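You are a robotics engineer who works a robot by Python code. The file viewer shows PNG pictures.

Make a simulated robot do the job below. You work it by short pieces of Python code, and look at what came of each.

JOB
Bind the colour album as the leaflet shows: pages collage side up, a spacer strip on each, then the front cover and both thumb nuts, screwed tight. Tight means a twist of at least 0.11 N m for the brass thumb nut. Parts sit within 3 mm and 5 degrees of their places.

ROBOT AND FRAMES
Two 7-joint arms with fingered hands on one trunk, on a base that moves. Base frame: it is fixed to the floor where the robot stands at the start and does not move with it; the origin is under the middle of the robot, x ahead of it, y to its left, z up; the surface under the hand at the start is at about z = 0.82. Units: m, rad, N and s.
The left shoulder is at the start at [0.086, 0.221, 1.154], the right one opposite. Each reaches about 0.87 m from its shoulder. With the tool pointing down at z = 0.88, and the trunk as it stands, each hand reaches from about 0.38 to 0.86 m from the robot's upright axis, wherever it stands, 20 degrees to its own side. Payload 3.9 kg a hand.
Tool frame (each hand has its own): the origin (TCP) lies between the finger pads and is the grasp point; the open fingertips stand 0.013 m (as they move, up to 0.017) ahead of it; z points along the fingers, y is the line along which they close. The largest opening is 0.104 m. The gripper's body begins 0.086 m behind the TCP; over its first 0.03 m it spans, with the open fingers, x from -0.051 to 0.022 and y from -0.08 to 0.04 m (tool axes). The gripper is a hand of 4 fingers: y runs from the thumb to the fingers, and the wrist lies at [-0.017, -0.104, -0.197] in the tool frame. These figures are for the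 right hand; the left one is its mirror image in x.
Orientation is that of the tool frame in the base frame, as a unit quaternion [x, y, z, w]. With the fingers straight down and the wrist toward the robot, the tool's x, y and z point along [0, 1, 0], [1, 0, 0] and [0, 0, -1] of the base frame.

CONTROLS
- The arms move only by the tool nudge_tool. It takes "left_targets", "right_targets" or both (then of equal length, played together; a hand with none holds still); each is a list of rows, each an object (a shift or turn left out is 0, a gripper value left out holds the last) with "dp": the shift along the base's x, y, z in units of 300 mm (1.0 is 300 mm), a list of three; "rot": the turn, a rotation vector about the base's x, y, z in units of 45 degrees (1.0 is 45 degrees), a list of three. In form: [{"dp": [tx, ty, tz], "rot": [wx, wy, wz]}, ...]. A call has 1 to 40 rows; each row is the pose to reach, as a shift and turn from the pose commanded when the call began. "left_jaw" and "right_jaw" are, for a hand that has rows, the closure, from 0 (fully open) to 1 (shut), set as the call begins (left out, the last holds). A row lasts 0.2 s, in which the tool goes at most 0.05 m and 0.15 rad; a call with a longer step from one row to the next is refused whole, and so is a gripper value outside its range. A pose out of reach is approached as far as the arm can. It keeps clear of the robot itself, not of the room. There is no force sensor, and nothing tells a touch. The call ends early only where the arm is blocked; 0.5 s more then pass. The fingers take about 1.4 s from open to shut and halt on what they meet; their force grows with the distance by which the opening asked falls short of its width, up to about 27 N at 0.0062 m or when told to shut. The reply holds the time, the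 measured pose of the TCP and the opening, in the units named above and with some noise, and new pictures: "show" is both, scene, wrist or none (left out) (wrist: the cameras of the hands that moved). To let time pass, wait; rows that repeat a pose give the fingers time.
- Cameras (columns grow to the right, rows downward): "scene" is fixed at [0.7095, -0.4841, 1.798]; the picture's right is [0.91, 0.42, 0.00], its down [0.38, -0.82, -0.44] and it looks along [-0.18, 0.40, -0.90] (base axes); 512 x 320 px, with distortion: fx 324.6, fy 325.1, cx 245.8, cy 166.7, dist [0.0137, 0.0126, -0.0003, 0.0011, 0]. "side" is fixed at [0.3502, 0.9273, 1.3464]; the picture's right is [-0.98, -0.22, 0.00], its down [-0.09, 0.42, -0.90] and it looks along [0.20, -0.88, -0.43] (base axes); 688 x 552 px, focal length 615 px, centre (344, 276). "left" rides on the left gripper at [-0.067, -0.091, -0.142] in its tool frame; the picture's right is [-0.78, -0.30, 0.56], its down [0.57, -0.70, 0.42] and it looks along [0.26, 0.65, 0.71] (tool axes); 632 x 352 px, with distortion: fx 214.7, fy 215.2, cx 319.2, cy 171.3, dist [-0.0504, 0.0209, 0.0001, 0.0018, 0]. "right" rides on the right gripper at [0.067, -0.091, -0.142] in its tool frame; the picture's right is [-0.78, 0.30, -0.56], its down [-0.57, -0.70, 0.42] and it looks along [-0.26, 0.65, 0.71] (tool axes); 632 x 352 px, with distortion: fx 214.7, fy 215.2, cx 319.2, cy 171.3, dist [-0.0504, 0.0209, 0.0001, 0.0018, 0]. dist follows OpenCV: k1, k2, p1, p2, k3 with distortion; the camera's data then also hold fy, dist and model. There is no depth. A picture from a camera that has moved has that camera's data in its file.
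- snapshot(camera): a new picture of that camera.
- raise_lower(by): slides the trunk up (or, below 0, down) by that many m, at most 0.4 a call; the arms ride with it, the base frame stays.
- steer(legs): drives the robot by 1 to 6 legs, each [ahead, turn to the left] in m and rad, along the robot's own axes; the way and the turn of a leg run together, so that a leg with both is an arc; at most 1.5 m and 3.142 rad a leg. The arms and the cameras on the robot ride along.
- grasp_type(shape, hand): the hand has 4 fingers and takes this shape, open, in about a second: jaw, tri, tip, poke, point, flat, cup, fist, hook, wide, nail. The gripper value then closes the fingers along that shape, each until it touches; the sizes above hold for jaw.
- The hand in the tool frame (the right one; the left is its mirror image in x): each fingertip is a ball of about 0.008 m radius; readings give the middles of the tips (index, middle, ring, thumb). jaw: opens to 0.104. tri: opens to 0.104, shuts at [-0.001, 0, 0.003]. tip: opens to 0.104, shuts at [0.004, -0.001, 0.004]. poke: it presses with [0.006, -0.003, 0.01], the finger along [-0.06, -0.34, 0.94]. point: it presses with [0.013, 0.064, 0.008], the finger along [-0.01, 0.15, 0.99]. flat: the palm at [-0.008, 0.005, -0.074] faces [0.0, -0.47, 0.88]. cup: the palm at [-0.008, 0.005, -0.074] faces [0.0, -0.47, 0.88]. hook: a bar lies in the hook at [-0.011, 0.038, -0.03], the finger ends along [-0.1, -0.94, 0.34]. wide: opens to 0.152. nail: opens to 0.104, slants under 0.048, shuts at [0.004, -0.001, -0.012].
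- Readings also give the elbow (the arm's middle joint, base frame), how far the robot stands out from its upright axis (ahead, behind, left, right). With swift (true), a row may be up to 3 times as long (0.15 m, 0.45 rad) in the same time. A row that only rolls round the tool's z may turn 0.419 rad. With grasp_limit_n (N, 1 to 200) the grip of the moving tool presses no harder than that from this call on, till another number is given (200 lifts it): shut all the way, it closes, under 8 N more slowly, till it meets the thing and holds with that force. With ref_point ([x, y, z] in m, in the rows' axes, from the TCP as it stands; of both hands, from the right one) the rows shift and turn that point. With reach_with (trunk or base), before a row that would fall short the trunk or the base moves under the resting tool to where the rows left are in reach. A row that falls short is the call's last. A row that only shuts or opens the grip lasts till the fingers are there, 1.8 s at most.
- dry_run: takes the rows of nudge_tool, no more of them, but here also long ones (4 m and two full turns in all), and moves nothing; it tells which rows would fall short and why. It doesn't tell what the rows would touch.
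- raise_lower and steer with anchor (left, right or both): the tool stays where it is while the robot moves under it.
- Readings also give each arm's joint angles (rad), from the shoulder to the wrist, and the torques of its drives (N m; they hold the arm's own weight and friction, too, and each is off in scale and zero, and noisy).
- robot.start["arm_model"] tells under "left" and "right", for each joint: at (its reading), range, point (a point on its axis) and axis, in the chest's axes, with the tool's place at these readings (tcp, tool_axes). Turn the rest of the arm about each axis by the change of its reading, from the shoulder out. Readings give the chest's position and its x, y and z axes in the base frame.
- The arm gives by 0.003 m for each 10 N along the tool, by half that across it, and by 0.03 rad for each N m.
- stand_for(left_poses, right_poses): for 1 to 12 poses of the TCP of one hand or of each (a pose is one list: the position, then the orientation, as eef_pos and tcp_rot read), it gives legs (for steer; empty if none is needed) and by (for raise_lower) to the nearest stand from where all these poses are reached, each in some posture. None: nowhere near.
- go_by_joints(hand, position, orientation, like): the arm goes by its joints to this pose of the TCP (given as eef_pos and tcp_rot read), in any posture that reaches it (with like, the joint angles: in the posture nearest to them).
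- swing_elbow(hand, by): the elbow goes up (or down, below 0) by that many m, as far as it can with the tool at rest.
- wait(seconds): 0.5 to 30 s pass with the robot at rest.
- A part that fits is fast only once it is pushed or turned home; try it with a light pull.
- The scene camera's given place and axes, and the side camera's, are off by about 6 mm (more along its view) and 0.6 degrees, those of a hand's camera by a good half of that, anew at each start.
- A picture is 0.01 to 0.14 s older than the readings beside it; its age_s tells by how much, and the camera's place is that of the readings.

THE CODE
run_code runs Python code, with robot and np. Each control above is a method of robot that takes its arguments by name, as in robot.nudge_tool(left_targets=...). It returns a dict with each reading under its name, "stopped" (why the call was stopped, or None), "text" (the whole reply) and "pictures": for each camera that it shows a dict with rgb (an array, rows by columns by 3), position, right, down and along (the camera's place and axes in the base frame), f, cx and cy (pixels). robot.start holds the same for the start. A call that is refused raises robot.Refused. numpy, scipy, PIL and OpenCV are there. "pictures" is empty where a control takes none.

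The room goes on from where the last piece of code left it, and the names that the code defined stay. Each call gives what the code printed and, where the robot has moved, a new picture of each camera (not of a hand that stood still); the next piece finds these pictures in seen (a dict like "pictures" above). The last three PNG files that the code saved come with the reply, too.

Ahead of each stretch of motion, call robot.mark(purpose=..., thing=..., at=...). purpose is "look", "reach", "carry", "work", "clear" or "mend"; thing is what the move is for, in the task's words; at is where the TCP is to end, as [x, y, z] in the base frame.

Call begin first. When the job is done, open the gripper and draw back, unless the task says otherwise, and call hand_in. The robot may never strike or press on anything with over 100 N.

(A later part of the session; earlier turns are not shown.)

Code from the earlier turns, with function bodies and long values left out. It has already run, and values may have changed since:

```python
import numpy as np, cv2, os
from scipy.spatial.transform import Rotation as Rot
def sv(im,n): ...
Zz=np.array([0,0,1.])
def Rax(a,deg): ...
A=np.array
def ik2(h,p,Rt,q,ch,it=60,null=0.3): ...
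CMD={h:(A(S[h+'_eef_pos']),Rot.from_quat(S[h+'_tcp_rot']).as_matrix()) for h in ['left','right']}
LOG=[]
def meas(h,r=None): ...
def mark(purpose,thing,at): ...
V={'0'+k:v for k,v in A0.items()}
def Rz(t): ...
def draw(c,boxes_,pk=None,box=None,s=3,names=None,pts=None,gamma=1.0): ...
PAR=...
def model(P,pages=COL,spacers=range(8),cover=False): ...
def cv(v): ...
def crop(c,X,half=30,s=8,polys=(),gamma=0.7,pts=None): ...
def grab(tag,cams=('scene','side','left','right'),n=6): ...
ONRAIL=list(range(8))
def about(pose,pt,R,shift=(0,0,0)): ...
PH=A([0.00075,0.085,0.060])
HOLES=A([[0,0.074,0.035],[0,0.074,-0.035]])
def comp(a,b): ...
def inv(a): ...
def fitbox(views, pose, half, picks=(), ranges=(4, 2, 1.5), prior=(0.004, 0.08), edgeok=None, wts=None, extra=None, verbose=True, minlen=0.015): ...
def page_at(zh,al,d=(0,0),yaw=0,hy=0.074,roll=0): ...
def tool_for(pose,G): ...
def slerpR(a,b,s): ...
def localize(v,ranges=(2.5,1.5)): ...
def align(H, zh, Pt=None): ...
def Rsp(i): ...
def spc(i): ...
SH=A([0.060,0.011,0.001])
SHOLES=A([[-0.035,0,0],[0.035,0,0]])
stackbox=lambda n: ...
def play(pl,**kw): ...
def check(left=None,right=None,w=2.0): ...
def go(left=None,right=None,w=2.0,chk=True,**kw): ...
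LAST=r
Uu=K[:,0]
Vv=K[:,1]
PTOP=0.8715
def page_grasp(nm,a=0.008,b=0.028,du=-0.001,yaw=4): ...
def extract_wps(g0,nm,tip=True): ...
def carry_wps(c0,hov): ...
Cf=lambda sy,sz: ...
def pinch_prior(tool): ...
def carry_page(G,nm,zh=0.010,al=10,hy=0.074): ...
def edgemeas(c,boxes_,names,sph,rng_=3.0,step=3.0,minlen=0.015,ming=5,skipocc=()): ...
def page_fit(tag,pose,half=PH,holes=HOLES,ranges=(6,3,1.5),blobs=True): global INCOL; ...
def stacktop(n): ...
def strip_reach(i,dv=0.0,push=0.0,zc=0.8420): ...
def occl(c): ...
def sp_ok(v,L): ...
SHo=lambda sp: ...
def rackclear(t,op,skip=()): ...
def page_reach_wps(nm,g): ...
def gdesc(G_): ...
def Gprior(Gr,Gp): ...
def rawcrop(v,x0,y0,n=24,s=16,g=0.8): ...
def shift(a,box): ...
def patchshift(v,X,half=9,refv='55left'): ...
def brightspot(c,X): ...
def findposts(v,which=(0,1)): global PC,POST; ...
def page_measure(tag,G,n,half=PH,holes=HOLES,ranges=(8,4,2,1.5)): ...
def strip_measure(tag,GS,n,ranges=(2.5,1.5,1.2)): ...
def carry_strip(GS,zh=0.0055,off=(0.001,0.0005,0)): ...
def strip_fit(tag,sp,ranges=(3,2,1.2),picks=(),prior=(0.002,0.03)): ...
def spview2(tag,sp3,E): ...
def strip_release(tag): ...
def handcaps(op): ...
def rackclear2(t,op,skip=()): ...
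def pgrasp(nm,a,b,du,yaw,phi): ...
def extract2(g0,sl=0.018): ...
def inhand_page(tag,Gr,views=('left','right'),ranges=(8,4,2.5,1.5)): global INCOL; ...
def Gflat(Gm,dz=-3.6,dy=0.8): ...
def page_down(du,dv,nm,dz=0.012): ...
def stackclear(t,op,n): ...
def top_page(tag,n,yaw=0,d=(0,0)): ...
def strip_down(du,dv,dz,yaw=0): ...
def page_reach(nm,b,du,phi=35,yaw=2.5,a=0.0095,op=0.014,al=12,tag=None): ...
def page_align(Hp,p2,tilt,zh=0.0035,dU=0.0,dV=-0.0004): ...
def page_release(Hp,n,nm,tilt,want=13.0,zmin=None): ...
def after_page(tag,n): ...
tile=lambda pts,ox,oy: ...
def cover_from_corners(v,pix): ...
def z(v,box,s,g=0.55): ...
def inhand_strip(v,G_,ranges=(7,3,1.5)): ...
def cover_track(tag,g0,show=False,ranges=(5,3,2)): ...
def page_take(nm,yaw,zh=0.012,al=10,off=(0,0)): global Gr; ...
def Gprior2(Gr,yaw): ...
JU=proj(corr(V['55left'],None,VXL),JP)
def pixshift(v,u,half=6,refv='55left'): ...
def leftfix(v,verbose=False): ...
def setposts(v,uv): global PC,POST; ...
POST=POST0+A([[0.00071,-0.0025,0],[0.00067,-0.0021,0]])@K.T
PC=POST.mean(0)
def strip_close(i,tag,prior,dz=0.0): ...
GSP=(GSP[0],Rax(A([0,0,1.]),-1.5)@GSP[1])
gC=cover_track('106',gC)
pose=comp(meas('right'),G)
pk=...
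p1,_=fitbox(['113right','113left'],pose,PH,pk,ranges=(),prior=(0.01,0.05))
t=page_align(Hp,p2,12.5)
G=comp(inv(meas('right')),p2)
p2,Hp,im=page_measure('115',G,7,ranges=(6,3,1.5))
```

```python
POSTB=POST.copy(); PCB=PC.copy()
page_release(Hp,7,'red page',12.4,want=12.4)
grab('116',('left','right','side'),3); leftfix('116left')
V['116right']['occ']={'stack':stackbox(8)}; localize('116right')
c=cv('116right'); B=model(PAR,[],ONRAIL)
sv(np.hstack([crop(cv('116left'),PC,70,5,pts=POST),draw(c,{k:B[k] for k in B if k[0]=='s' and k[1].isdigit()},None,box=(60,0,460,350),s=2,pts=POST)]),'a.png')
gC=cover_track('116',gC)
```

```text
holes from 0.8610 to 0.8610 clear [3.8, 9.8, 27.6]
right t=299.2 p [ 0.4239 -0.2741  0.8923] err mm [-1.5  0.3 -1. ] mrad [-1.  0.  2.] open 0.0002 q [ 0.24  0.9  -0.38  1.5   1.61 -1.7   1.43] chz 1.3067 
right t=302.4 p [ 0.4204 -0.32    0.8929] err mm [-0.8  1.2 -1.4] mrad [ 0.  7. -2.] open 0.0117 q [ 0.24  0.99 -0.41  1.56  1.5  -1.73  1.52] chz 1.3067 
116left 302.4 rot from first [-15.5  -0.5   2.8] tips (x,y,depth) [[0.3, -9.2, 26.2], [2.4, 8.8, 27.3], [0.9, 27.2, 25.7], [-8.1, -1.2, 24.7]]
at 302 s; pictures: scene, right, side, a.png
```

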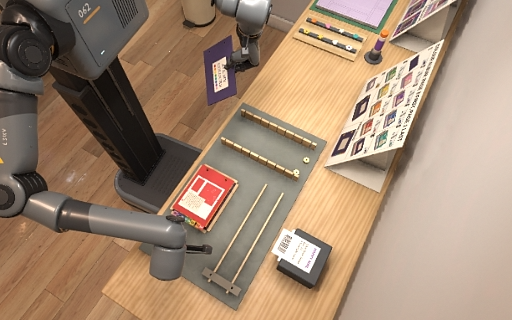

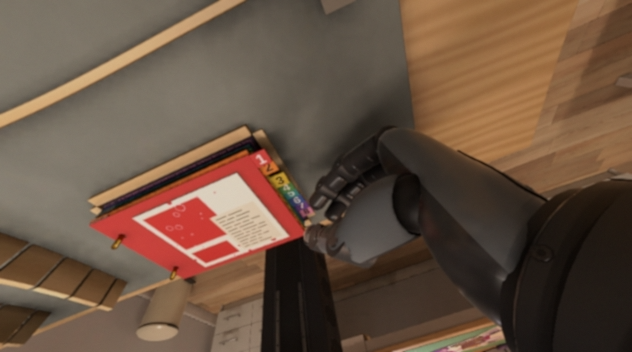

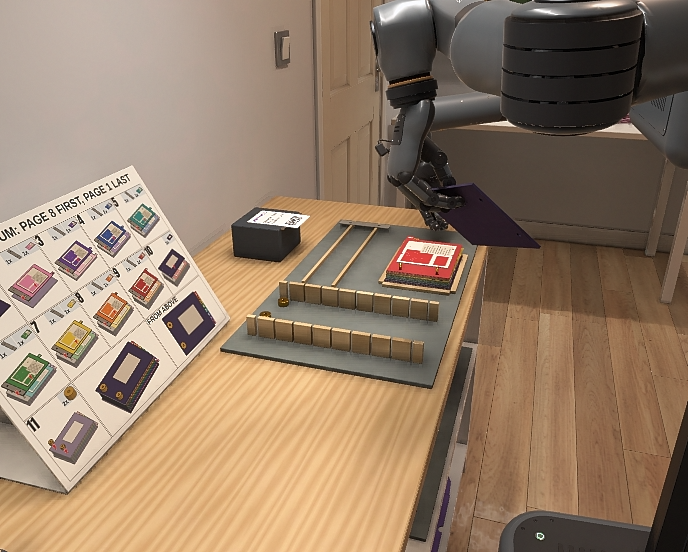

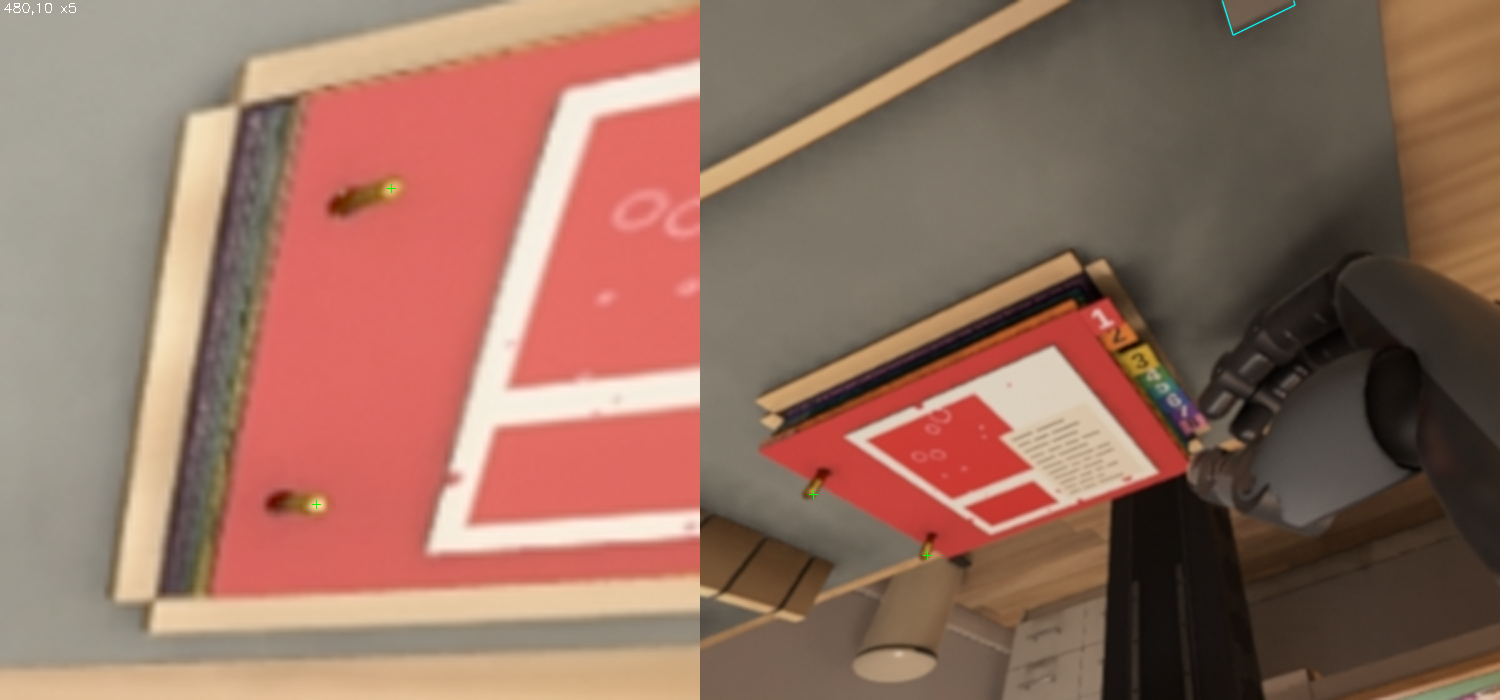

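```python
i=7; c0=CMD['right']; RS=Rsp(i); gs=spc(i)+0.0015*Uu+0.001*Vv; gs[2]=0.8423
a=gs+[0,0,0.05]
Rw=[(c0[0]+[0.012,0,0.05],slerpR(c0[1],RS,0.14)),(c0[0]*0.3+a*0.7+[0,0,0.035],slerpR(c0[1],RS,0.75)),(gs+[0,0,0.028],RS,0.03),(gs+[0,0,0.007],RS,0.012),(gs,RS,0.004)]
print(gs,RS)
try: check(right=Rw)
except Exception as e: print('ERR',e)
```

```text
[ 0.6    -0.4078  0.8423] [[-0.9959  0.0904 -0.    ]
 [ 0.0904  0.9959 -0.    ]
 [ 0.      0.     -1.    ]]
right hand would fall short: row 23, 24, 25, 26, 27 (row 23: the arm is stretched; short by 0.005 m and 0.017 rad; the last pose is in reach with the trunk moved by -0.05 m; with reach_with the robot looks for a place from which the rows are in reach)
right fingertips at the last pose, as now bent (base frame): [[0.592, -0.394, 0.837], [0.611, -0.395, 0.837], [0.628, -0.418, 0.895], [0.597, -0.422, 0.838]]
ERR not in reach
at 302 s; pictures: scene, side
```

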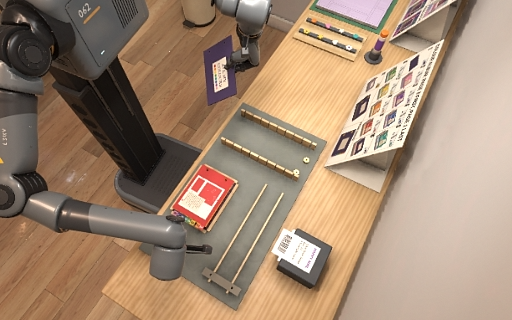

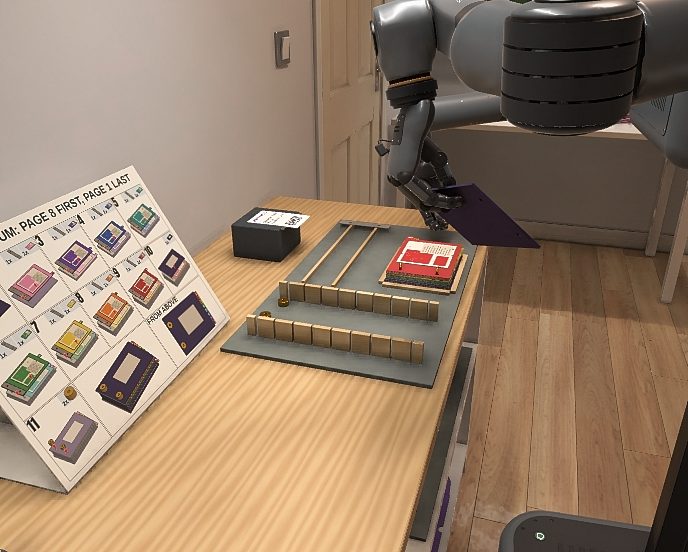

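```python
ch=A(LAST['chest position']); qn=A(LAST['right_joint angles'])
tp=tool_for(page_at(PTOP-0.007,13),G)
for d in (0,0.025,0.035,0.05):
    c=ch-[0,0,d]
    print(d,'page',[np.round(x,3) for x in ik2('right',*tp,qn,c)[:3]],'\n   sp',[np.round(x,3) for x in ik2('right',gs,RS,[0.5,0.7,-0.8,0.7,1.2,-0.8,-0.9],c)[:3]])
    print('   left',[np.round(x,3) for x in ik2('left',*CMD['left'],A(LAST['left_joint angles']),c)[:3]])
print([ (round(r['t'],1),np.round(r['right_eef_pos'],3).tolist(),r['right_joint angles']) for r in LOG if r['right_eef_pos'][2]<0.846 and r['right_eef_pos'][0]>0.55][-6:])
```

```text
0 page [array([ 0.406,  1.107, -0.711,  1.508,  1.857, -1.51 ,  1.401]), np.float64(0.0), np.float64(0.497)] 
   sp [array([ 0.918,  0.638, -0.514,  0.305,  1.589, -1.459, -1.919]), np.float64(0.051), np.float64(0.27)]
   left [array([ 1.514,  1.186, -1.466,  2.236,  1.85 , -1.527,  1.826]), np.float64(0.0), np.float64(0.277)]
0.025 page [array([ 0.41 ,  1.164, -0.695,  1.573,  1.9  , -1.52 ,  1.437]), np.float64(0.0), np.float64(0.487)] 
   sp [array([ 1.047,  0.601, -0.52 ,  0.102,  1.573, -1.489, -1.997]), np.float64(0.032), np.float64(0.067)]
   left [array([ 1.584,  1.209, -1.463,  2.238,  1.922, -1.548,  1.816]), np.float64(0.0), np.float64(0.275)]
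0.035 page [array([ 0.413,  1.186, -0.688,  1.597,  1.918, -1.525,  1.45 ]), np.float64(0.0), np.float64(0.482)] 
   sp [array([ 0.933,  0.682, -0.508,  0.359,  1.598, -1.493, -1.869]), np.float64(0.001), np.float64(0.324)]
   left [array([ 1.612,  1.217, -1.463,  2.237,  1.95 , -1.557,  1.812]), np.float64(0.0), np.float64(0.276)]
0.05 page [array([ 0.418,  1.218, -0.677,  1.63 ,  1.944, -1.533,  1.469]), np.float64(0.0), np.float64(0.475)] 
   sp [array([ 0.851,  0.798, -0.614,  0.61 ,  1.74 , -1.468, -1.746]), np.float64(0.0), np.float64(0.539)]
   left [array([ 1.655,  1.228, -1.463,  2.233,  1.993, -1.571,  1.804]), np.float64(0.0), np.float64(0.28)]
[(209.9, [0.61, -0.273, 0.841], [0.695, 0.607, -0.492, 0.894, 1.487, -1.321, -1.482]), (211.1, [0.61, -0.273, 0.841], [0.695, 0.607, -0.492, 0.895, 1.485, -1.321, -1.48]), (242.6, [0.606, -0.32, 0.841], [0.717, 0.644, -0.469, 0.791, 1.52, -1.365, -1.587]), (244.0, [0.606, -0.32, 0.841], [0.717, 0.644, -0.471, 0.791, 1.52, -1.363, -1.587]), (275.4, [0.601, -0.364, 0.84], [0.805, 0.625, -0.412, 0.545, 1.492, -1.419, -1.758]), (276.5, [0.601, -0.365, 0.84], [0.81, 0.623, -0.412, 0.538, 1.492, -1.419, -1.761])]
at 302 s; pictures: none, as the robot has not moved
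```

```python
mark('reach','spacer strip',gs)
r=robot.raise_lower(by=-0.05,anchor='both'); LAST=r; LOG.append(r); print(r['text'])
for h in ('left','right'): p,R=meas(h); print(h,(p-CMD[h][0])*1e3,Rot.from_matrix(R@CMD[h][1].T).as_rotvec()*1e3)
grab('117',('left',),6); print([pixshift('117left',u,5) for u in JU])
gC=cover_track('117',gC)
```

```text
t: 303.8
left_eef_pos: [0.3826, 0.109, 1.0829]
left_tcp_rot: [0.433, 0.808, -0.277, -0.287]
left_opening: 0.0
left_shape: jaw
left_fingertips: [[-0.007, 0.0042, 0.004], [0.0112, 0.0044, 0.0039], [0.0292, 0.0009, 0.0011], [0.0, -0.005, 0.0021]]
left_joint angles: [1.183, 1.122, -0.962, 2.234, 1.838, -1.861, 1.895]
left_joint torques: [13.6, 5.38, 7.75, 1.09, -0.66, -0.2, 0.35]
left_elbow: [0.2952, 0.4248, 1.2683]
right_eef_pos: [0.4203, -0.3202, 0.8934]
right_tcp_rot: [0.827, 0.101, -0.209, -0.512]
right_opening: 0.0117
right_shape: tri
right_fingertips: [[0.0085, 0.0139, 0.0053], [-0.0104, 0.0143, 0.0035], [-0.0301, -0.0067, -0.0539], [-0.0009, -0.0139, 0.0036]]
right_joint angles: [0.232, 1.066, -0.34, 1.669, 1.583, -1.798, 1.597]
right_joint torques: [13.22, 10.12, 5.87, 2.89, -0.33, -0.12, -0.12]
right_elbow: [0.1524, -0.465, 1.1222]
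trunk travel left (down, up): [-0.71, 0.23]
robot x, y, heading: [-0.0008, -0.0004, -0.001]
stands out: [0.577, 0.235, 0.492, 0.542]
chest position: [0.0004, -0.0006, 1.2569]
chest axes: [[1.0, 0.0, -0.0001], [0.0, 1.0, 0.0], [0.0001, 0.0, 1.0]]
left [-2.4 -1.   0.9] [ 0.9455  1.6473 -1.3081]
right [-0.85    1.0275 -0.8522] [-0.2277  7.6478 -3.5569]
[array([-0.0428,  0.2504], dtype=float32), array([-0.1565,  0.3623], dtype=float32), array([-0.067 , -0.0403], dtype=float32), array([0.027 , 0.3747], dtype=float32)]
117left 303.8 rot from first [-15.6  -0.5   2.8] tips (x,y,depth) [[0.3, -9.2, 26.2], [2.4, 8.8, 27.3], [0.9, 27.2, 25.7], [-8.1, -1.2, 24.7]]
at 304 s; pictures: scene, side
```

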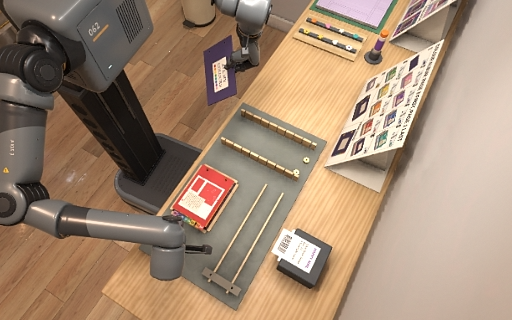

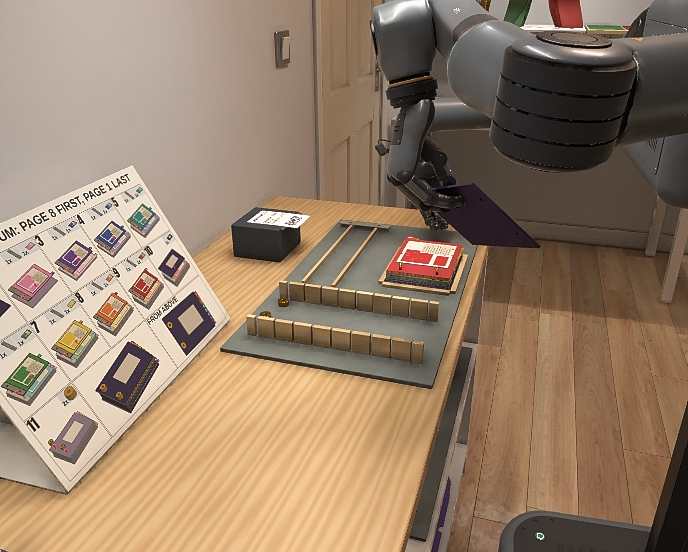

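```python
strip_reach(7,dv=0.001,zc=0.8423)
grab('118',('right',),3); localize('118right')
c=cv('118right'); B=model(PAR,[],ONRAIL)
sv(draw(c,{k:B[k] for k in B if k[0]=='s' and k[1].isdigit()},None,box=(230,140,400,300),s=5,gamma=0.7),'a.png')
```

```text
right t=309.4 p [ 0.6004 -0.4063  0.8419] err mm [ 0.4  1.5 -0.4] mrad [-2.  4. -3.] open 0.0269 q [ 0.82  0.73 -0.39  0.6   1.53 -1.52 -1.74] chz 1.2562 
[[0.0084, 0.0223, 0.0041], [-0.011, 0.0226, 0.0047], [-0.0301, -0.0067, -0.0539], [0.0002, -0.0216, 0.0035]] [[ -6.5914  24.8712   0.3127]
 [ 12.8069  25.115   -0.3637]
 [  1.487  -19.0504   0.9766]]
at 309 s; pictures: scene, right, side, a.png
```

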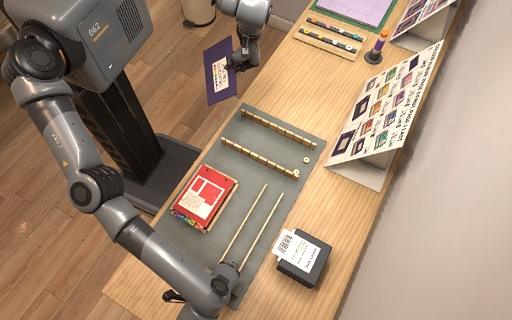

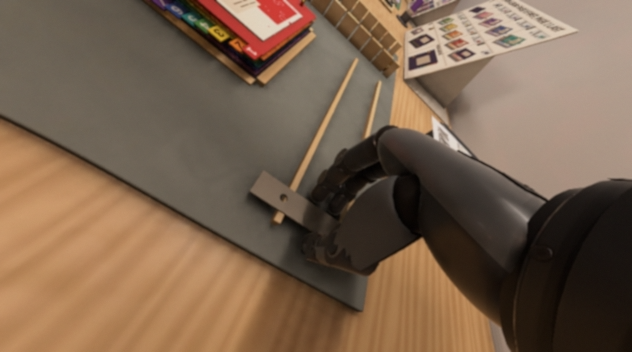

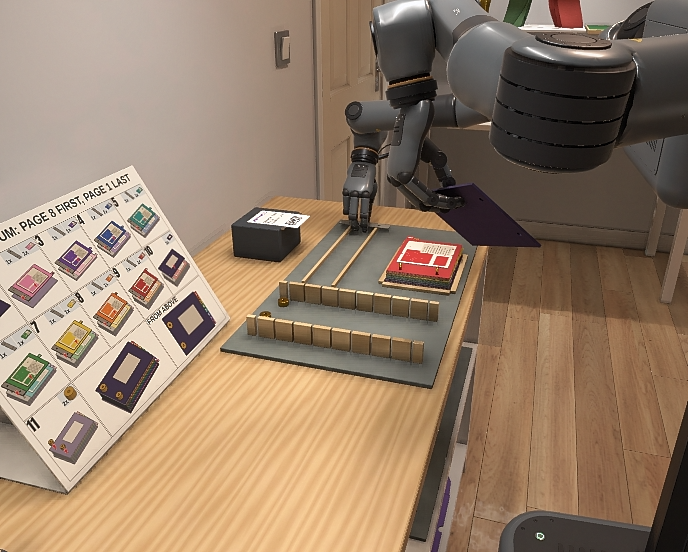

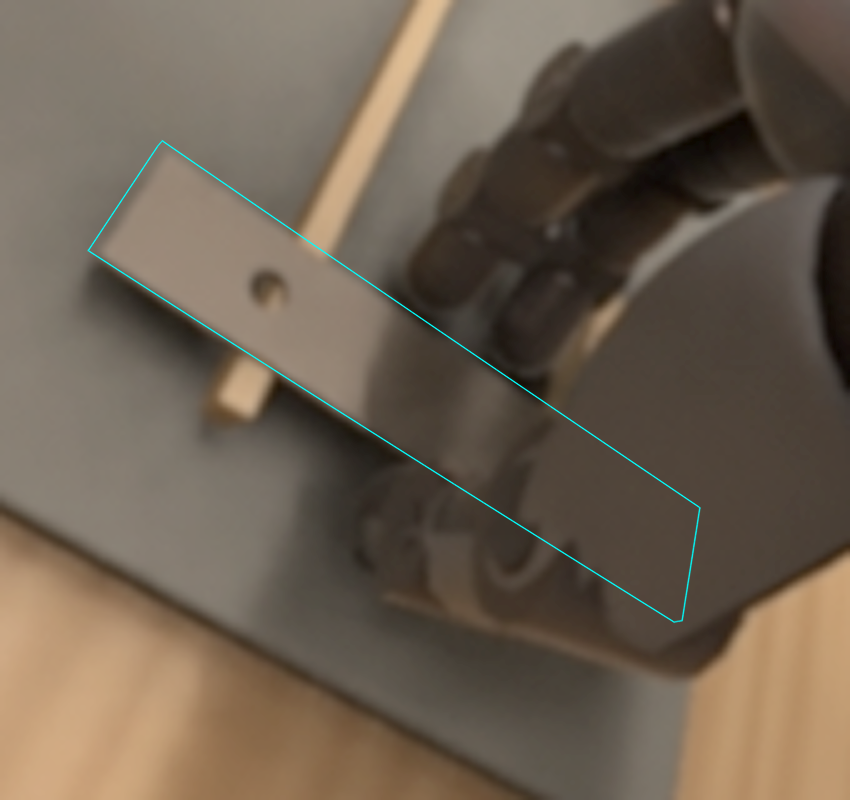

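```python
t=(CMD['right'][0]-0.0008*Zz-0.0018*Vv,CMD['right'][1]); mark('reach','spacer strip',t[0])
play({'right':[t]*2},rjaw=1.0,grasp_limit_n=4); ONRAIL.remove(7)
grab('119',('right',),3); print(LAST['right_fingertips'])
GS,sp,E=inhand_strip('119right',GSP)
sv(draw(cv('119right'),{'obj':(*sp,SH)},E['119right'],box=(230,140,400,300),s=5,pts=sp[0]+SHOLES@sp[1].T,gamma=0.7),'a.png')
```

```text
right t=310.3 p [ 0.6003 -0.411   0.8407] err mm [ 0.5 -1.4 -0.8] mrad [-4.  2. -7.] open 0.0146 q [ 0.83  0.73 -0.4   0.57  1.52 -1.52 -1.75] chz 1.2577 
[[0.0089, 0.0166, 0.0046], [-0.0107, 0.017, 0.0044], [-0.0301, -0.0067, -0.0539], [-0.0001, -0.0186, 0.0047]]
{'119right': (48, 0.12)} []
in hand [0.4326 1.2773 3.6834] yaw 1.42
at 310 s; pictures: scene, right, side, a.png
```

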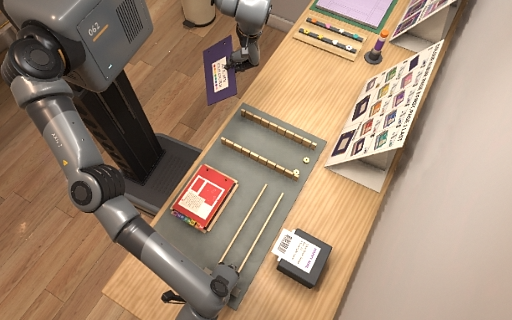

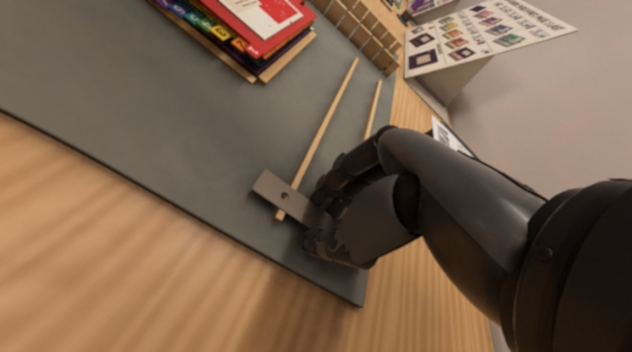

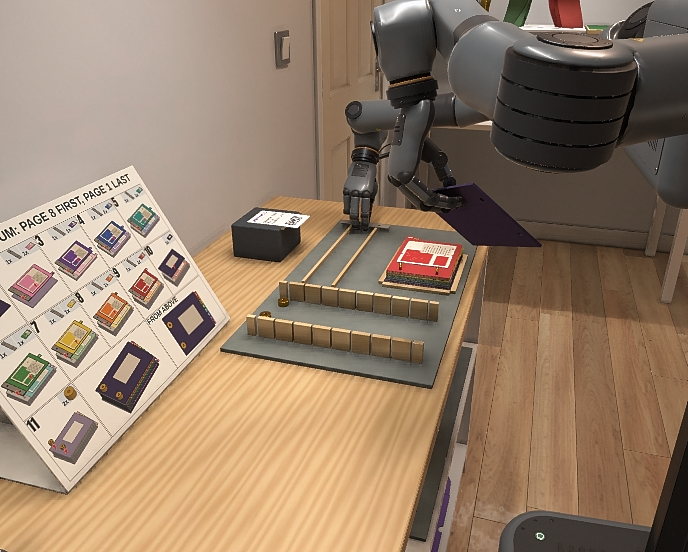

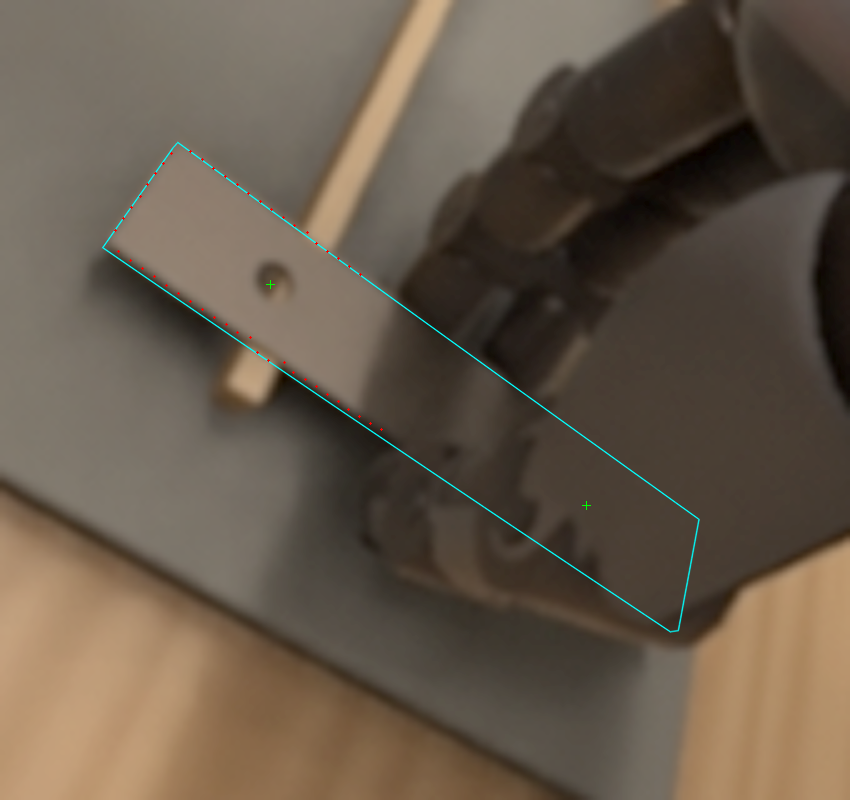

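```python
carry_strip(GS,zh=0.0055,off=(0.0007,0.0008,0))
sp2,E=strip_measure('120',GS,8,ranges=(4,2.5,1.5,1.2))
sv(spview2('120',sp2,E),'a.png')
```

```text
right t=313.8 p [ 0.4448 -0.1311  0.8797] err mm [-0.1 -1.  -1. ] mrad [ 1. -3. -6.] open 0.0162 q [ 0.21  0.82 -0.5   2.09  1.26 -1.26 -0.75] chz 1.2575 
by readings ([[0.65, -0.19, 4.6], [0.68, -0.12, 4.42]], array([ 0.1, -0.1, -0.3]))
{'120left': (43, 0.09), '120right': (47, 0.1), '120side': (27, 0.14)} []
([[1.22, -1.76, 4.49], [1.25, -2.5, 5.25]], array([-1.3,  0.6,  0.3]))
at 314 s; pictures: scene, right, side, a.png
```

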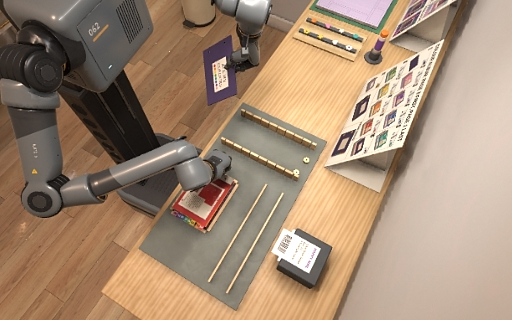

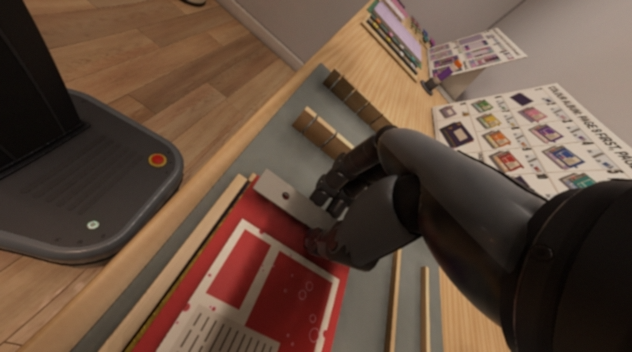

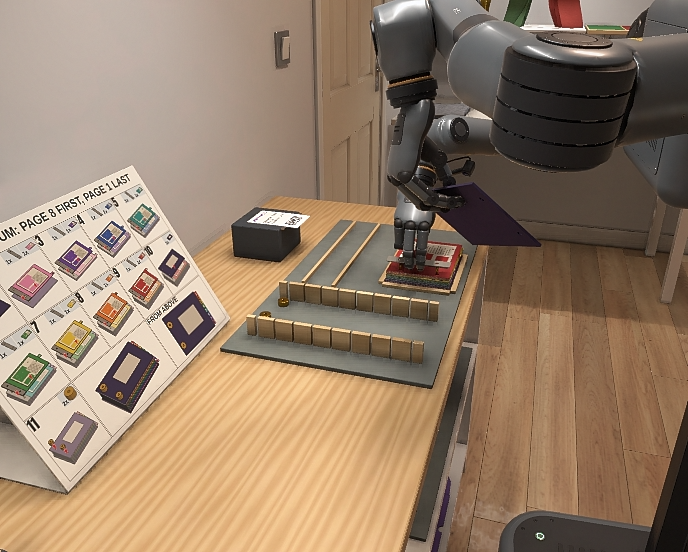

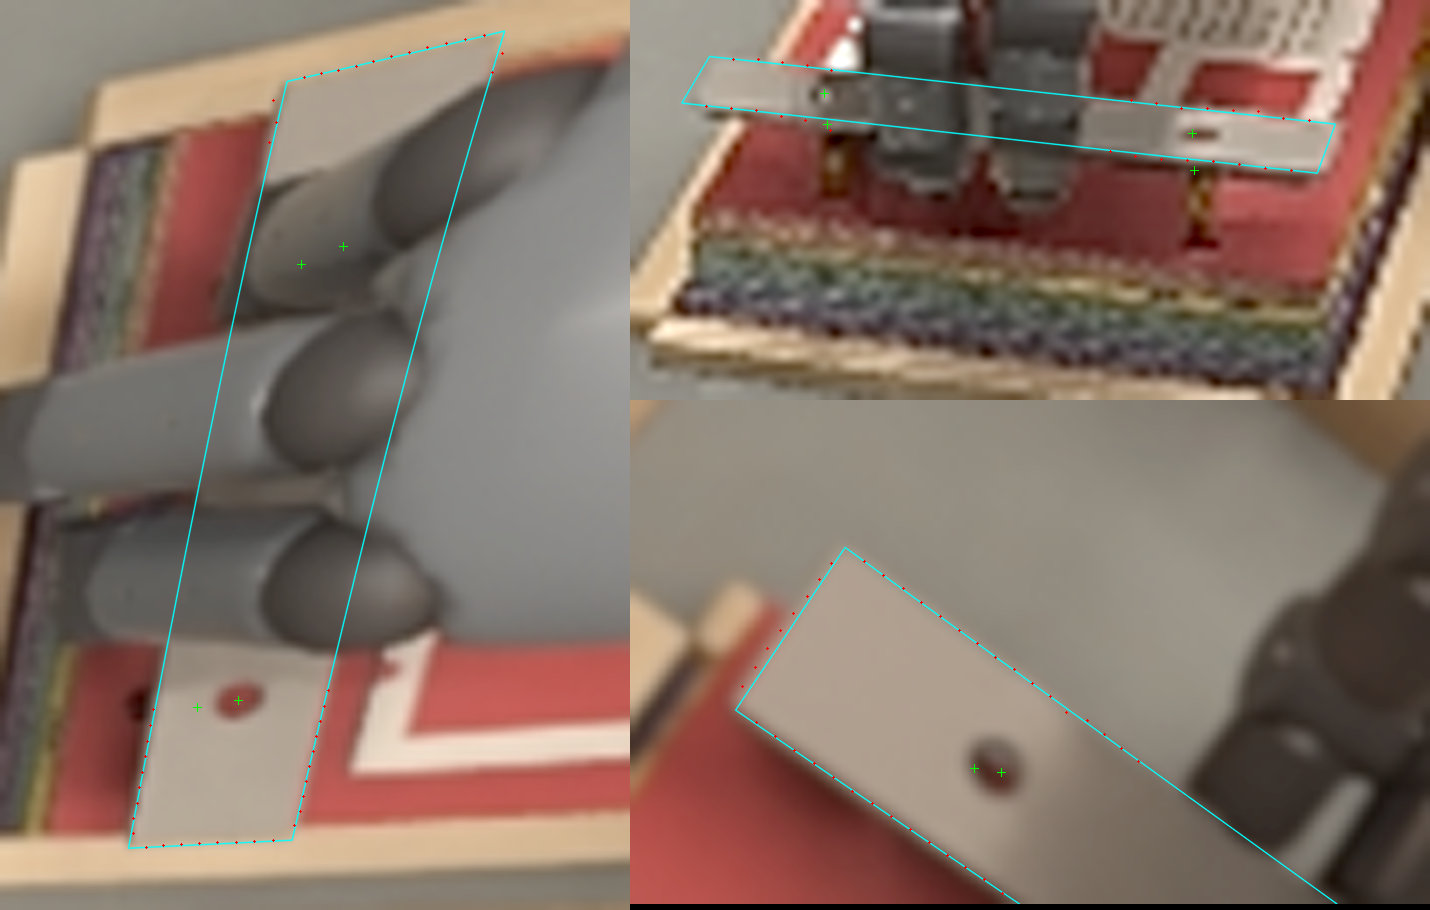

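```python
GS=comp(inv(meas('right')),sp2)
t=align(SHo(sp2),PTOP+0.0026,POST+A([0.0007*Vv,0.0005*Vv])+0.0006*Uu); mark('carry','spacer strip',t[0])
go(right=[(*t,0.002,0.02)],w=1)
sp2,E=strip_measure('121',GS,8)
sv(spview2('121',sp2,E),'a.png')
```

```text
right t=314.9 p [ 0.4449 -0.1277  0.8766] err mm [ 0.4 -0.4 -1.8] mrad [ 3.  0. -4.] open 0.0162 q [ 0.21  0.82 -0.52  2.09  1.24 -1.25 -0.74] chz 1.2575 
by readings ([[1.03, 1.43, 1.67], [1.06, 1.11, 1.87]], array([-1.1,  0.2, -0. ]))
{'121left': (43, 0.12), '121right': (47, 0.13), '121side': (28, 0.21)} []
([[0.81, 2.21, 1.84], [0.83, 2.09, 2.39]], array([-1.3,  0.5, -0.2]))
at 315 s; pictures: scene, right, side, a.png
```

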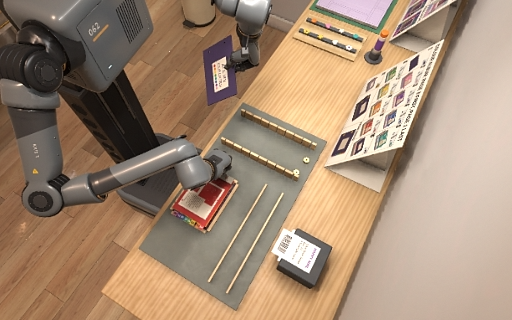

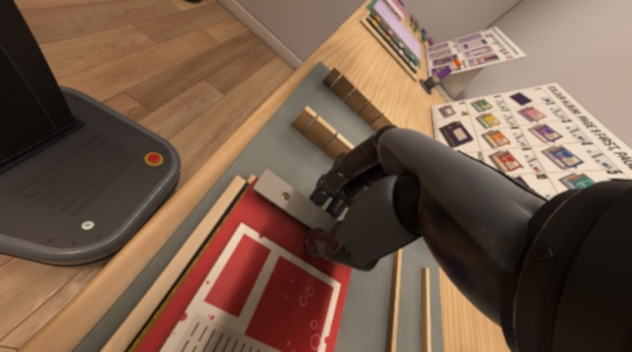

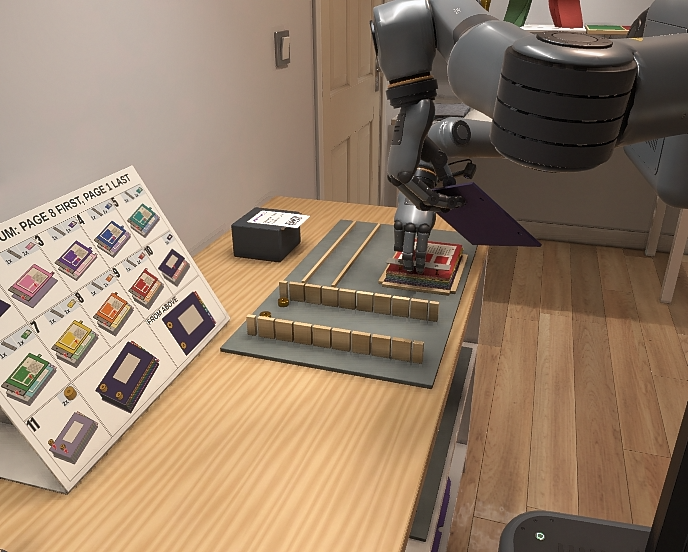

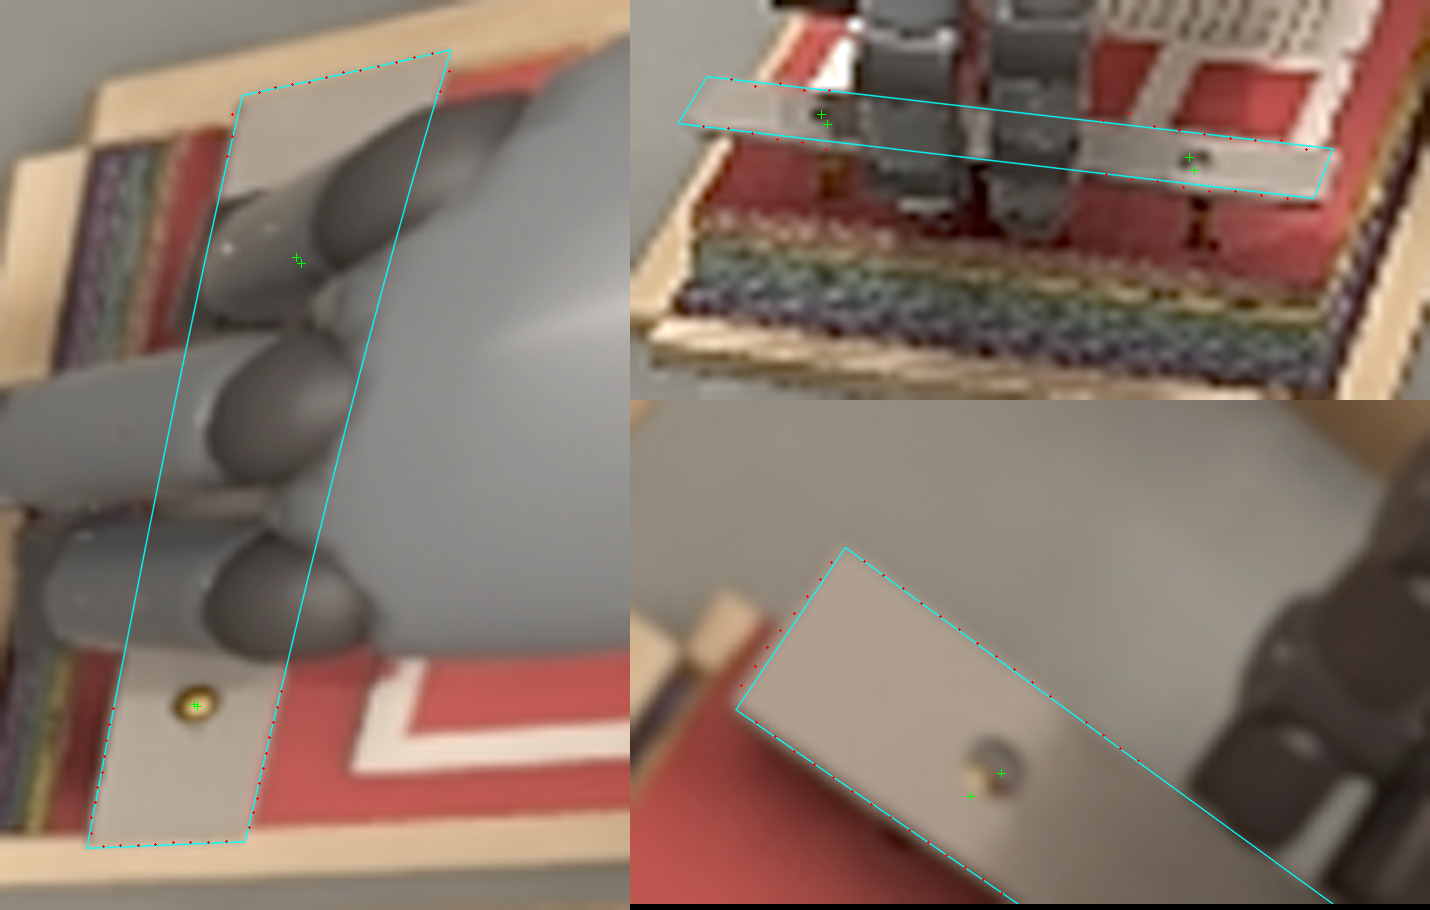

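```python
GS=comp(inv(meas('right')),sp2)
t=(CMD['right'][0]-0.0014*Vv-0.0001*Uu,CMD['right'][1]); mark('carry','spacer strip',t[0])
go(right=[(*t,0.001,0.02)],w=1)
sp2,E=strip_measure('122',GS,8)
sv(spview2('122',sp2,E),'a.png')
```

```text
right t=315.8 p [ 0.444  -0.1292  0.8765] err mm [-0.2 -0.5 -1.9] mrad [ 3.  0. -4.] open 0.0149 q [ 0.21  0.82 -0.51  2.09  1.24 -1.25 -0.74] chz 1.2575 
by readings ([[0.05, 0.63, 1.74], [0.07, 0.51, 2.29]], array([-1.3,  0.5, -0.2]))
{'122left': (42, 0.13), '122right': (47, 0.15), '122side': (26, 0.2)} []
([[0.79, -1.16, 1.65], [0.82, -0.44, 0.98]], array([ 0.1, -0.5, -0.8]))
at 316 s; pictures: scene, side, a.png
```

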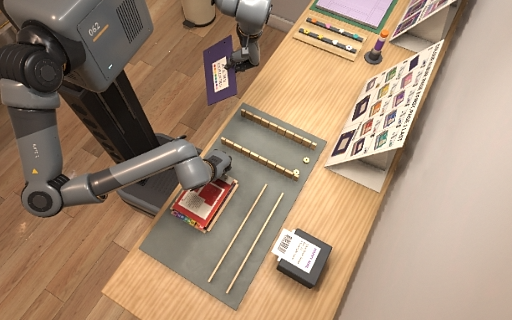

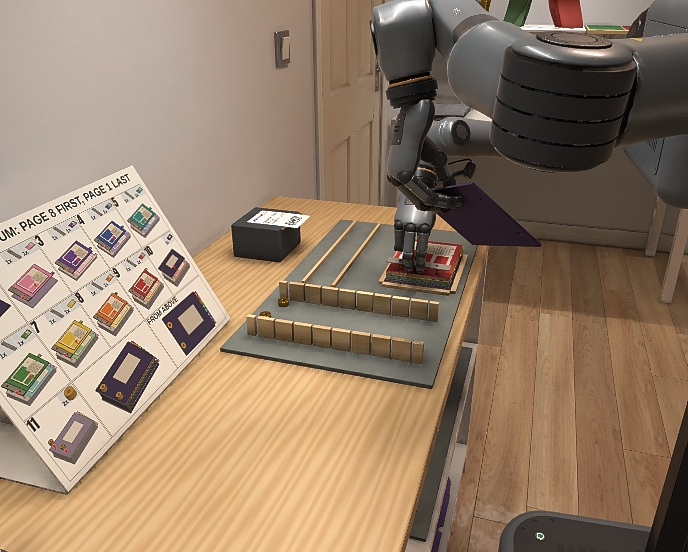

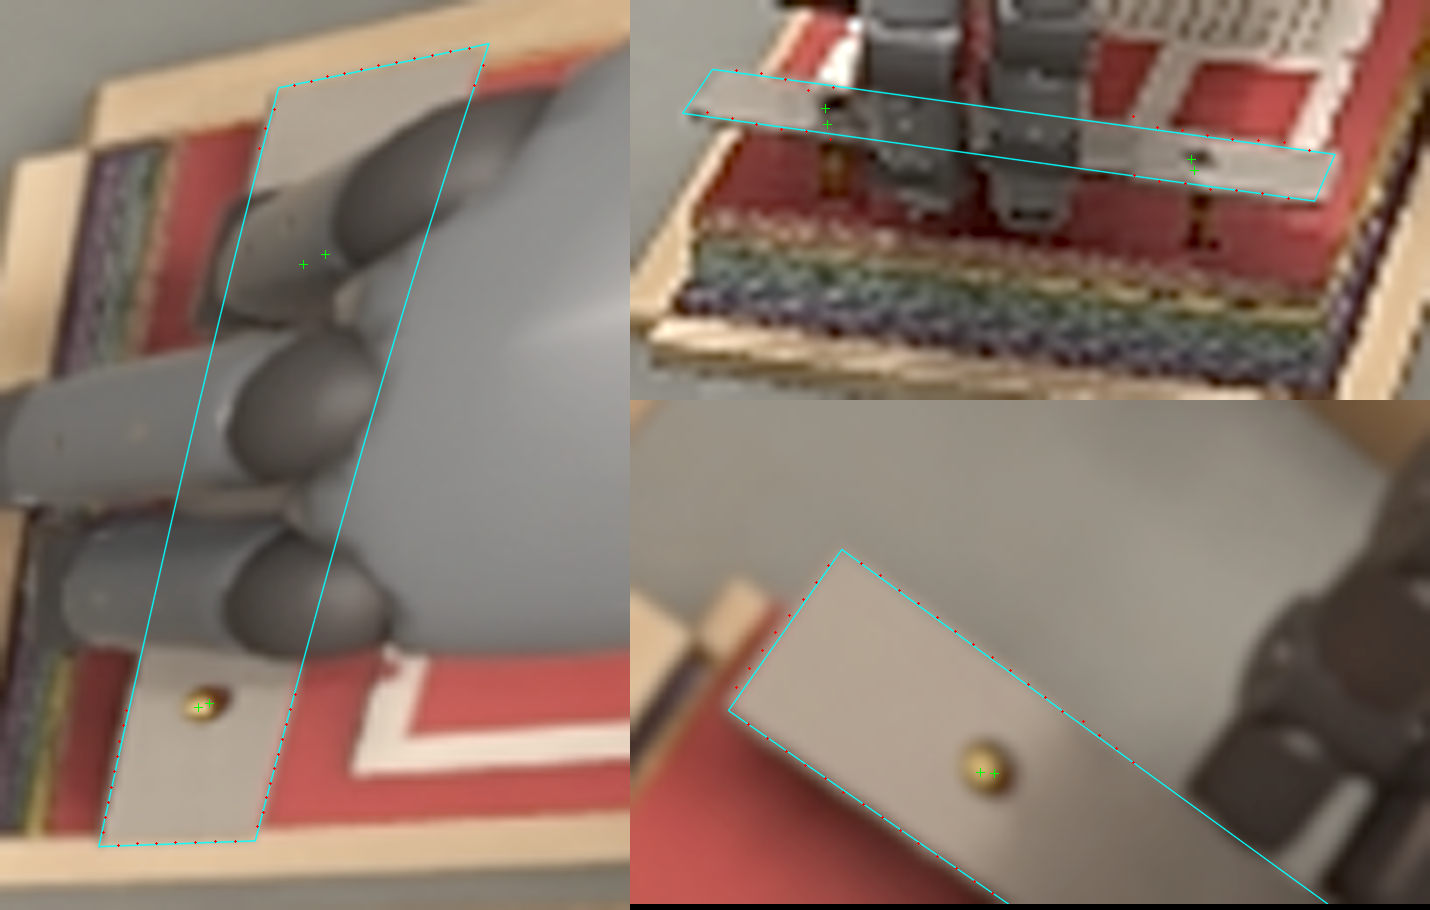

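```python
GS=comp(inv(meas('right')),sp2)
c0=CMD['right']; t=about(c0,c0[0],Rax(Zz,0.5),0.0009*Vv-0.0001*Uu)
mark('carry','spacer strip',t[0]-0.0038*Zz)
go(right=[(t[0]-0.0003*Zz,t[1],0.001),(t[0]-0.0038*Zz,t[1],0.0015)],w=1)
sp2,E=strip_measure('123',GS,8)
sv(spview2('123',sp2,E),'a.png')
```

```text
right t=317.1 p [ 0.4437 -0.1281  0.874 ] err mm [-0.5 -0.3 -0.6] mrad [ 3.  0. -3.] open 0.0149 q [ 0.21  0.82 -0.52  2.08  1.24 -1.25 -0.76] chz 1.2575 
by readings ([[0.4, 0.27, -0.85], [0.43, 0.28, -1.52]], array([ 0.1, -0.5, -0.3]))
{'123left': (42, 0.15), '123right': (47, 0.13), '123side': (26, 0.31)} []
([[0.31, 0.01, -1.75], [0.34, -0.03, -2.68]], array([ 0.2, -0.8, -0.2]))
at 317 s; pictures: scene, right, side, a.png
```

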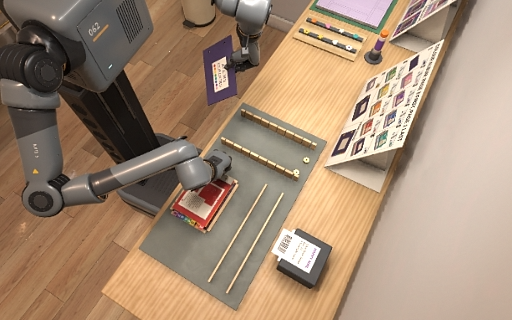

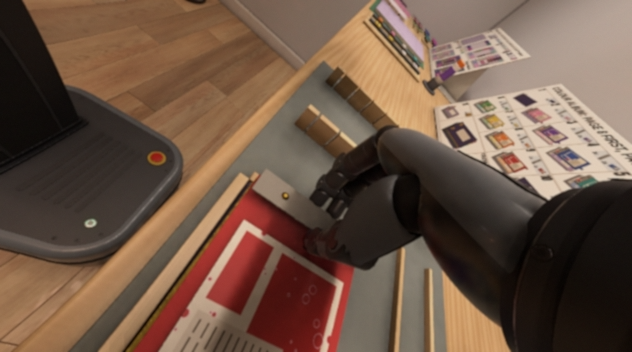

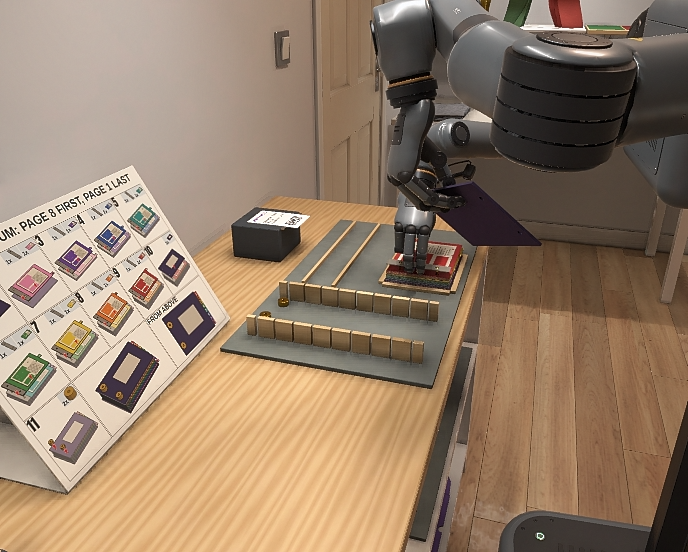

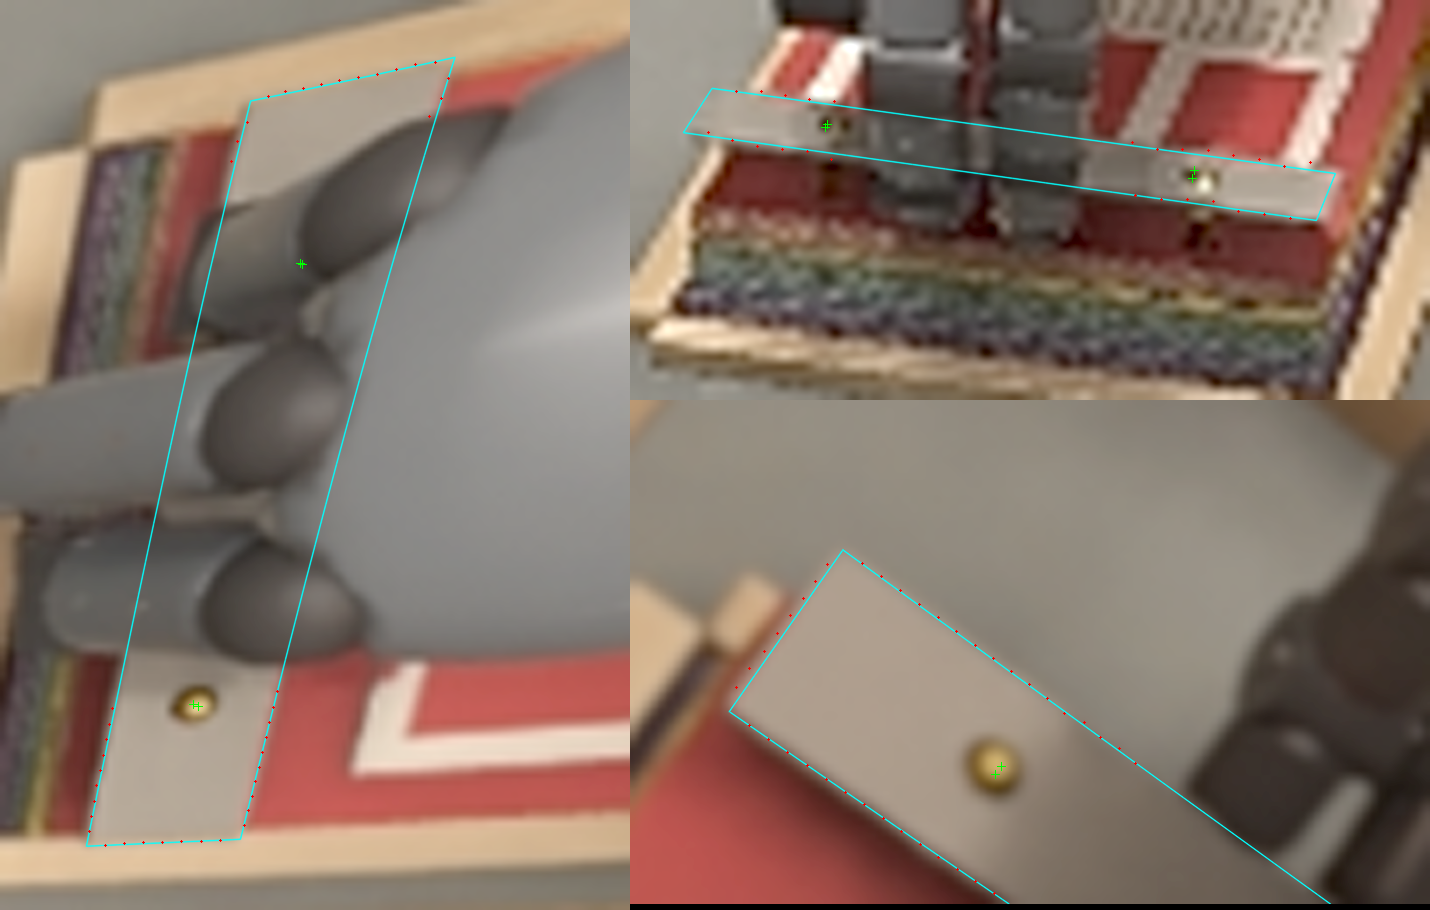

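```python
sv(strip_release('124'),'a.png')
gC=cover_track('124',gC,show=True)
```

```text
right t=318.9 p [ 0.4438 -0.1281  0.874 ] err mm [-0.4 -0.3 -0.6] mrad [ 3.  0. -3.] open 0.0354 q [ 0.21  0.82 -0.52  2.08  1.24 -1.25 -0.76] chz 1.2575 
124left 318.9 rot from first [-15.3   0.5   4.1] tips (x,y,depth) [[0.2, -9.4, 26.3], [1.3, 8.2, 26.6], [1.2, 27.3, 25.6], [-8.4, -1.7, 24.5]]
at 319 s; pictures: scene, right, side, a.png, c.png
```

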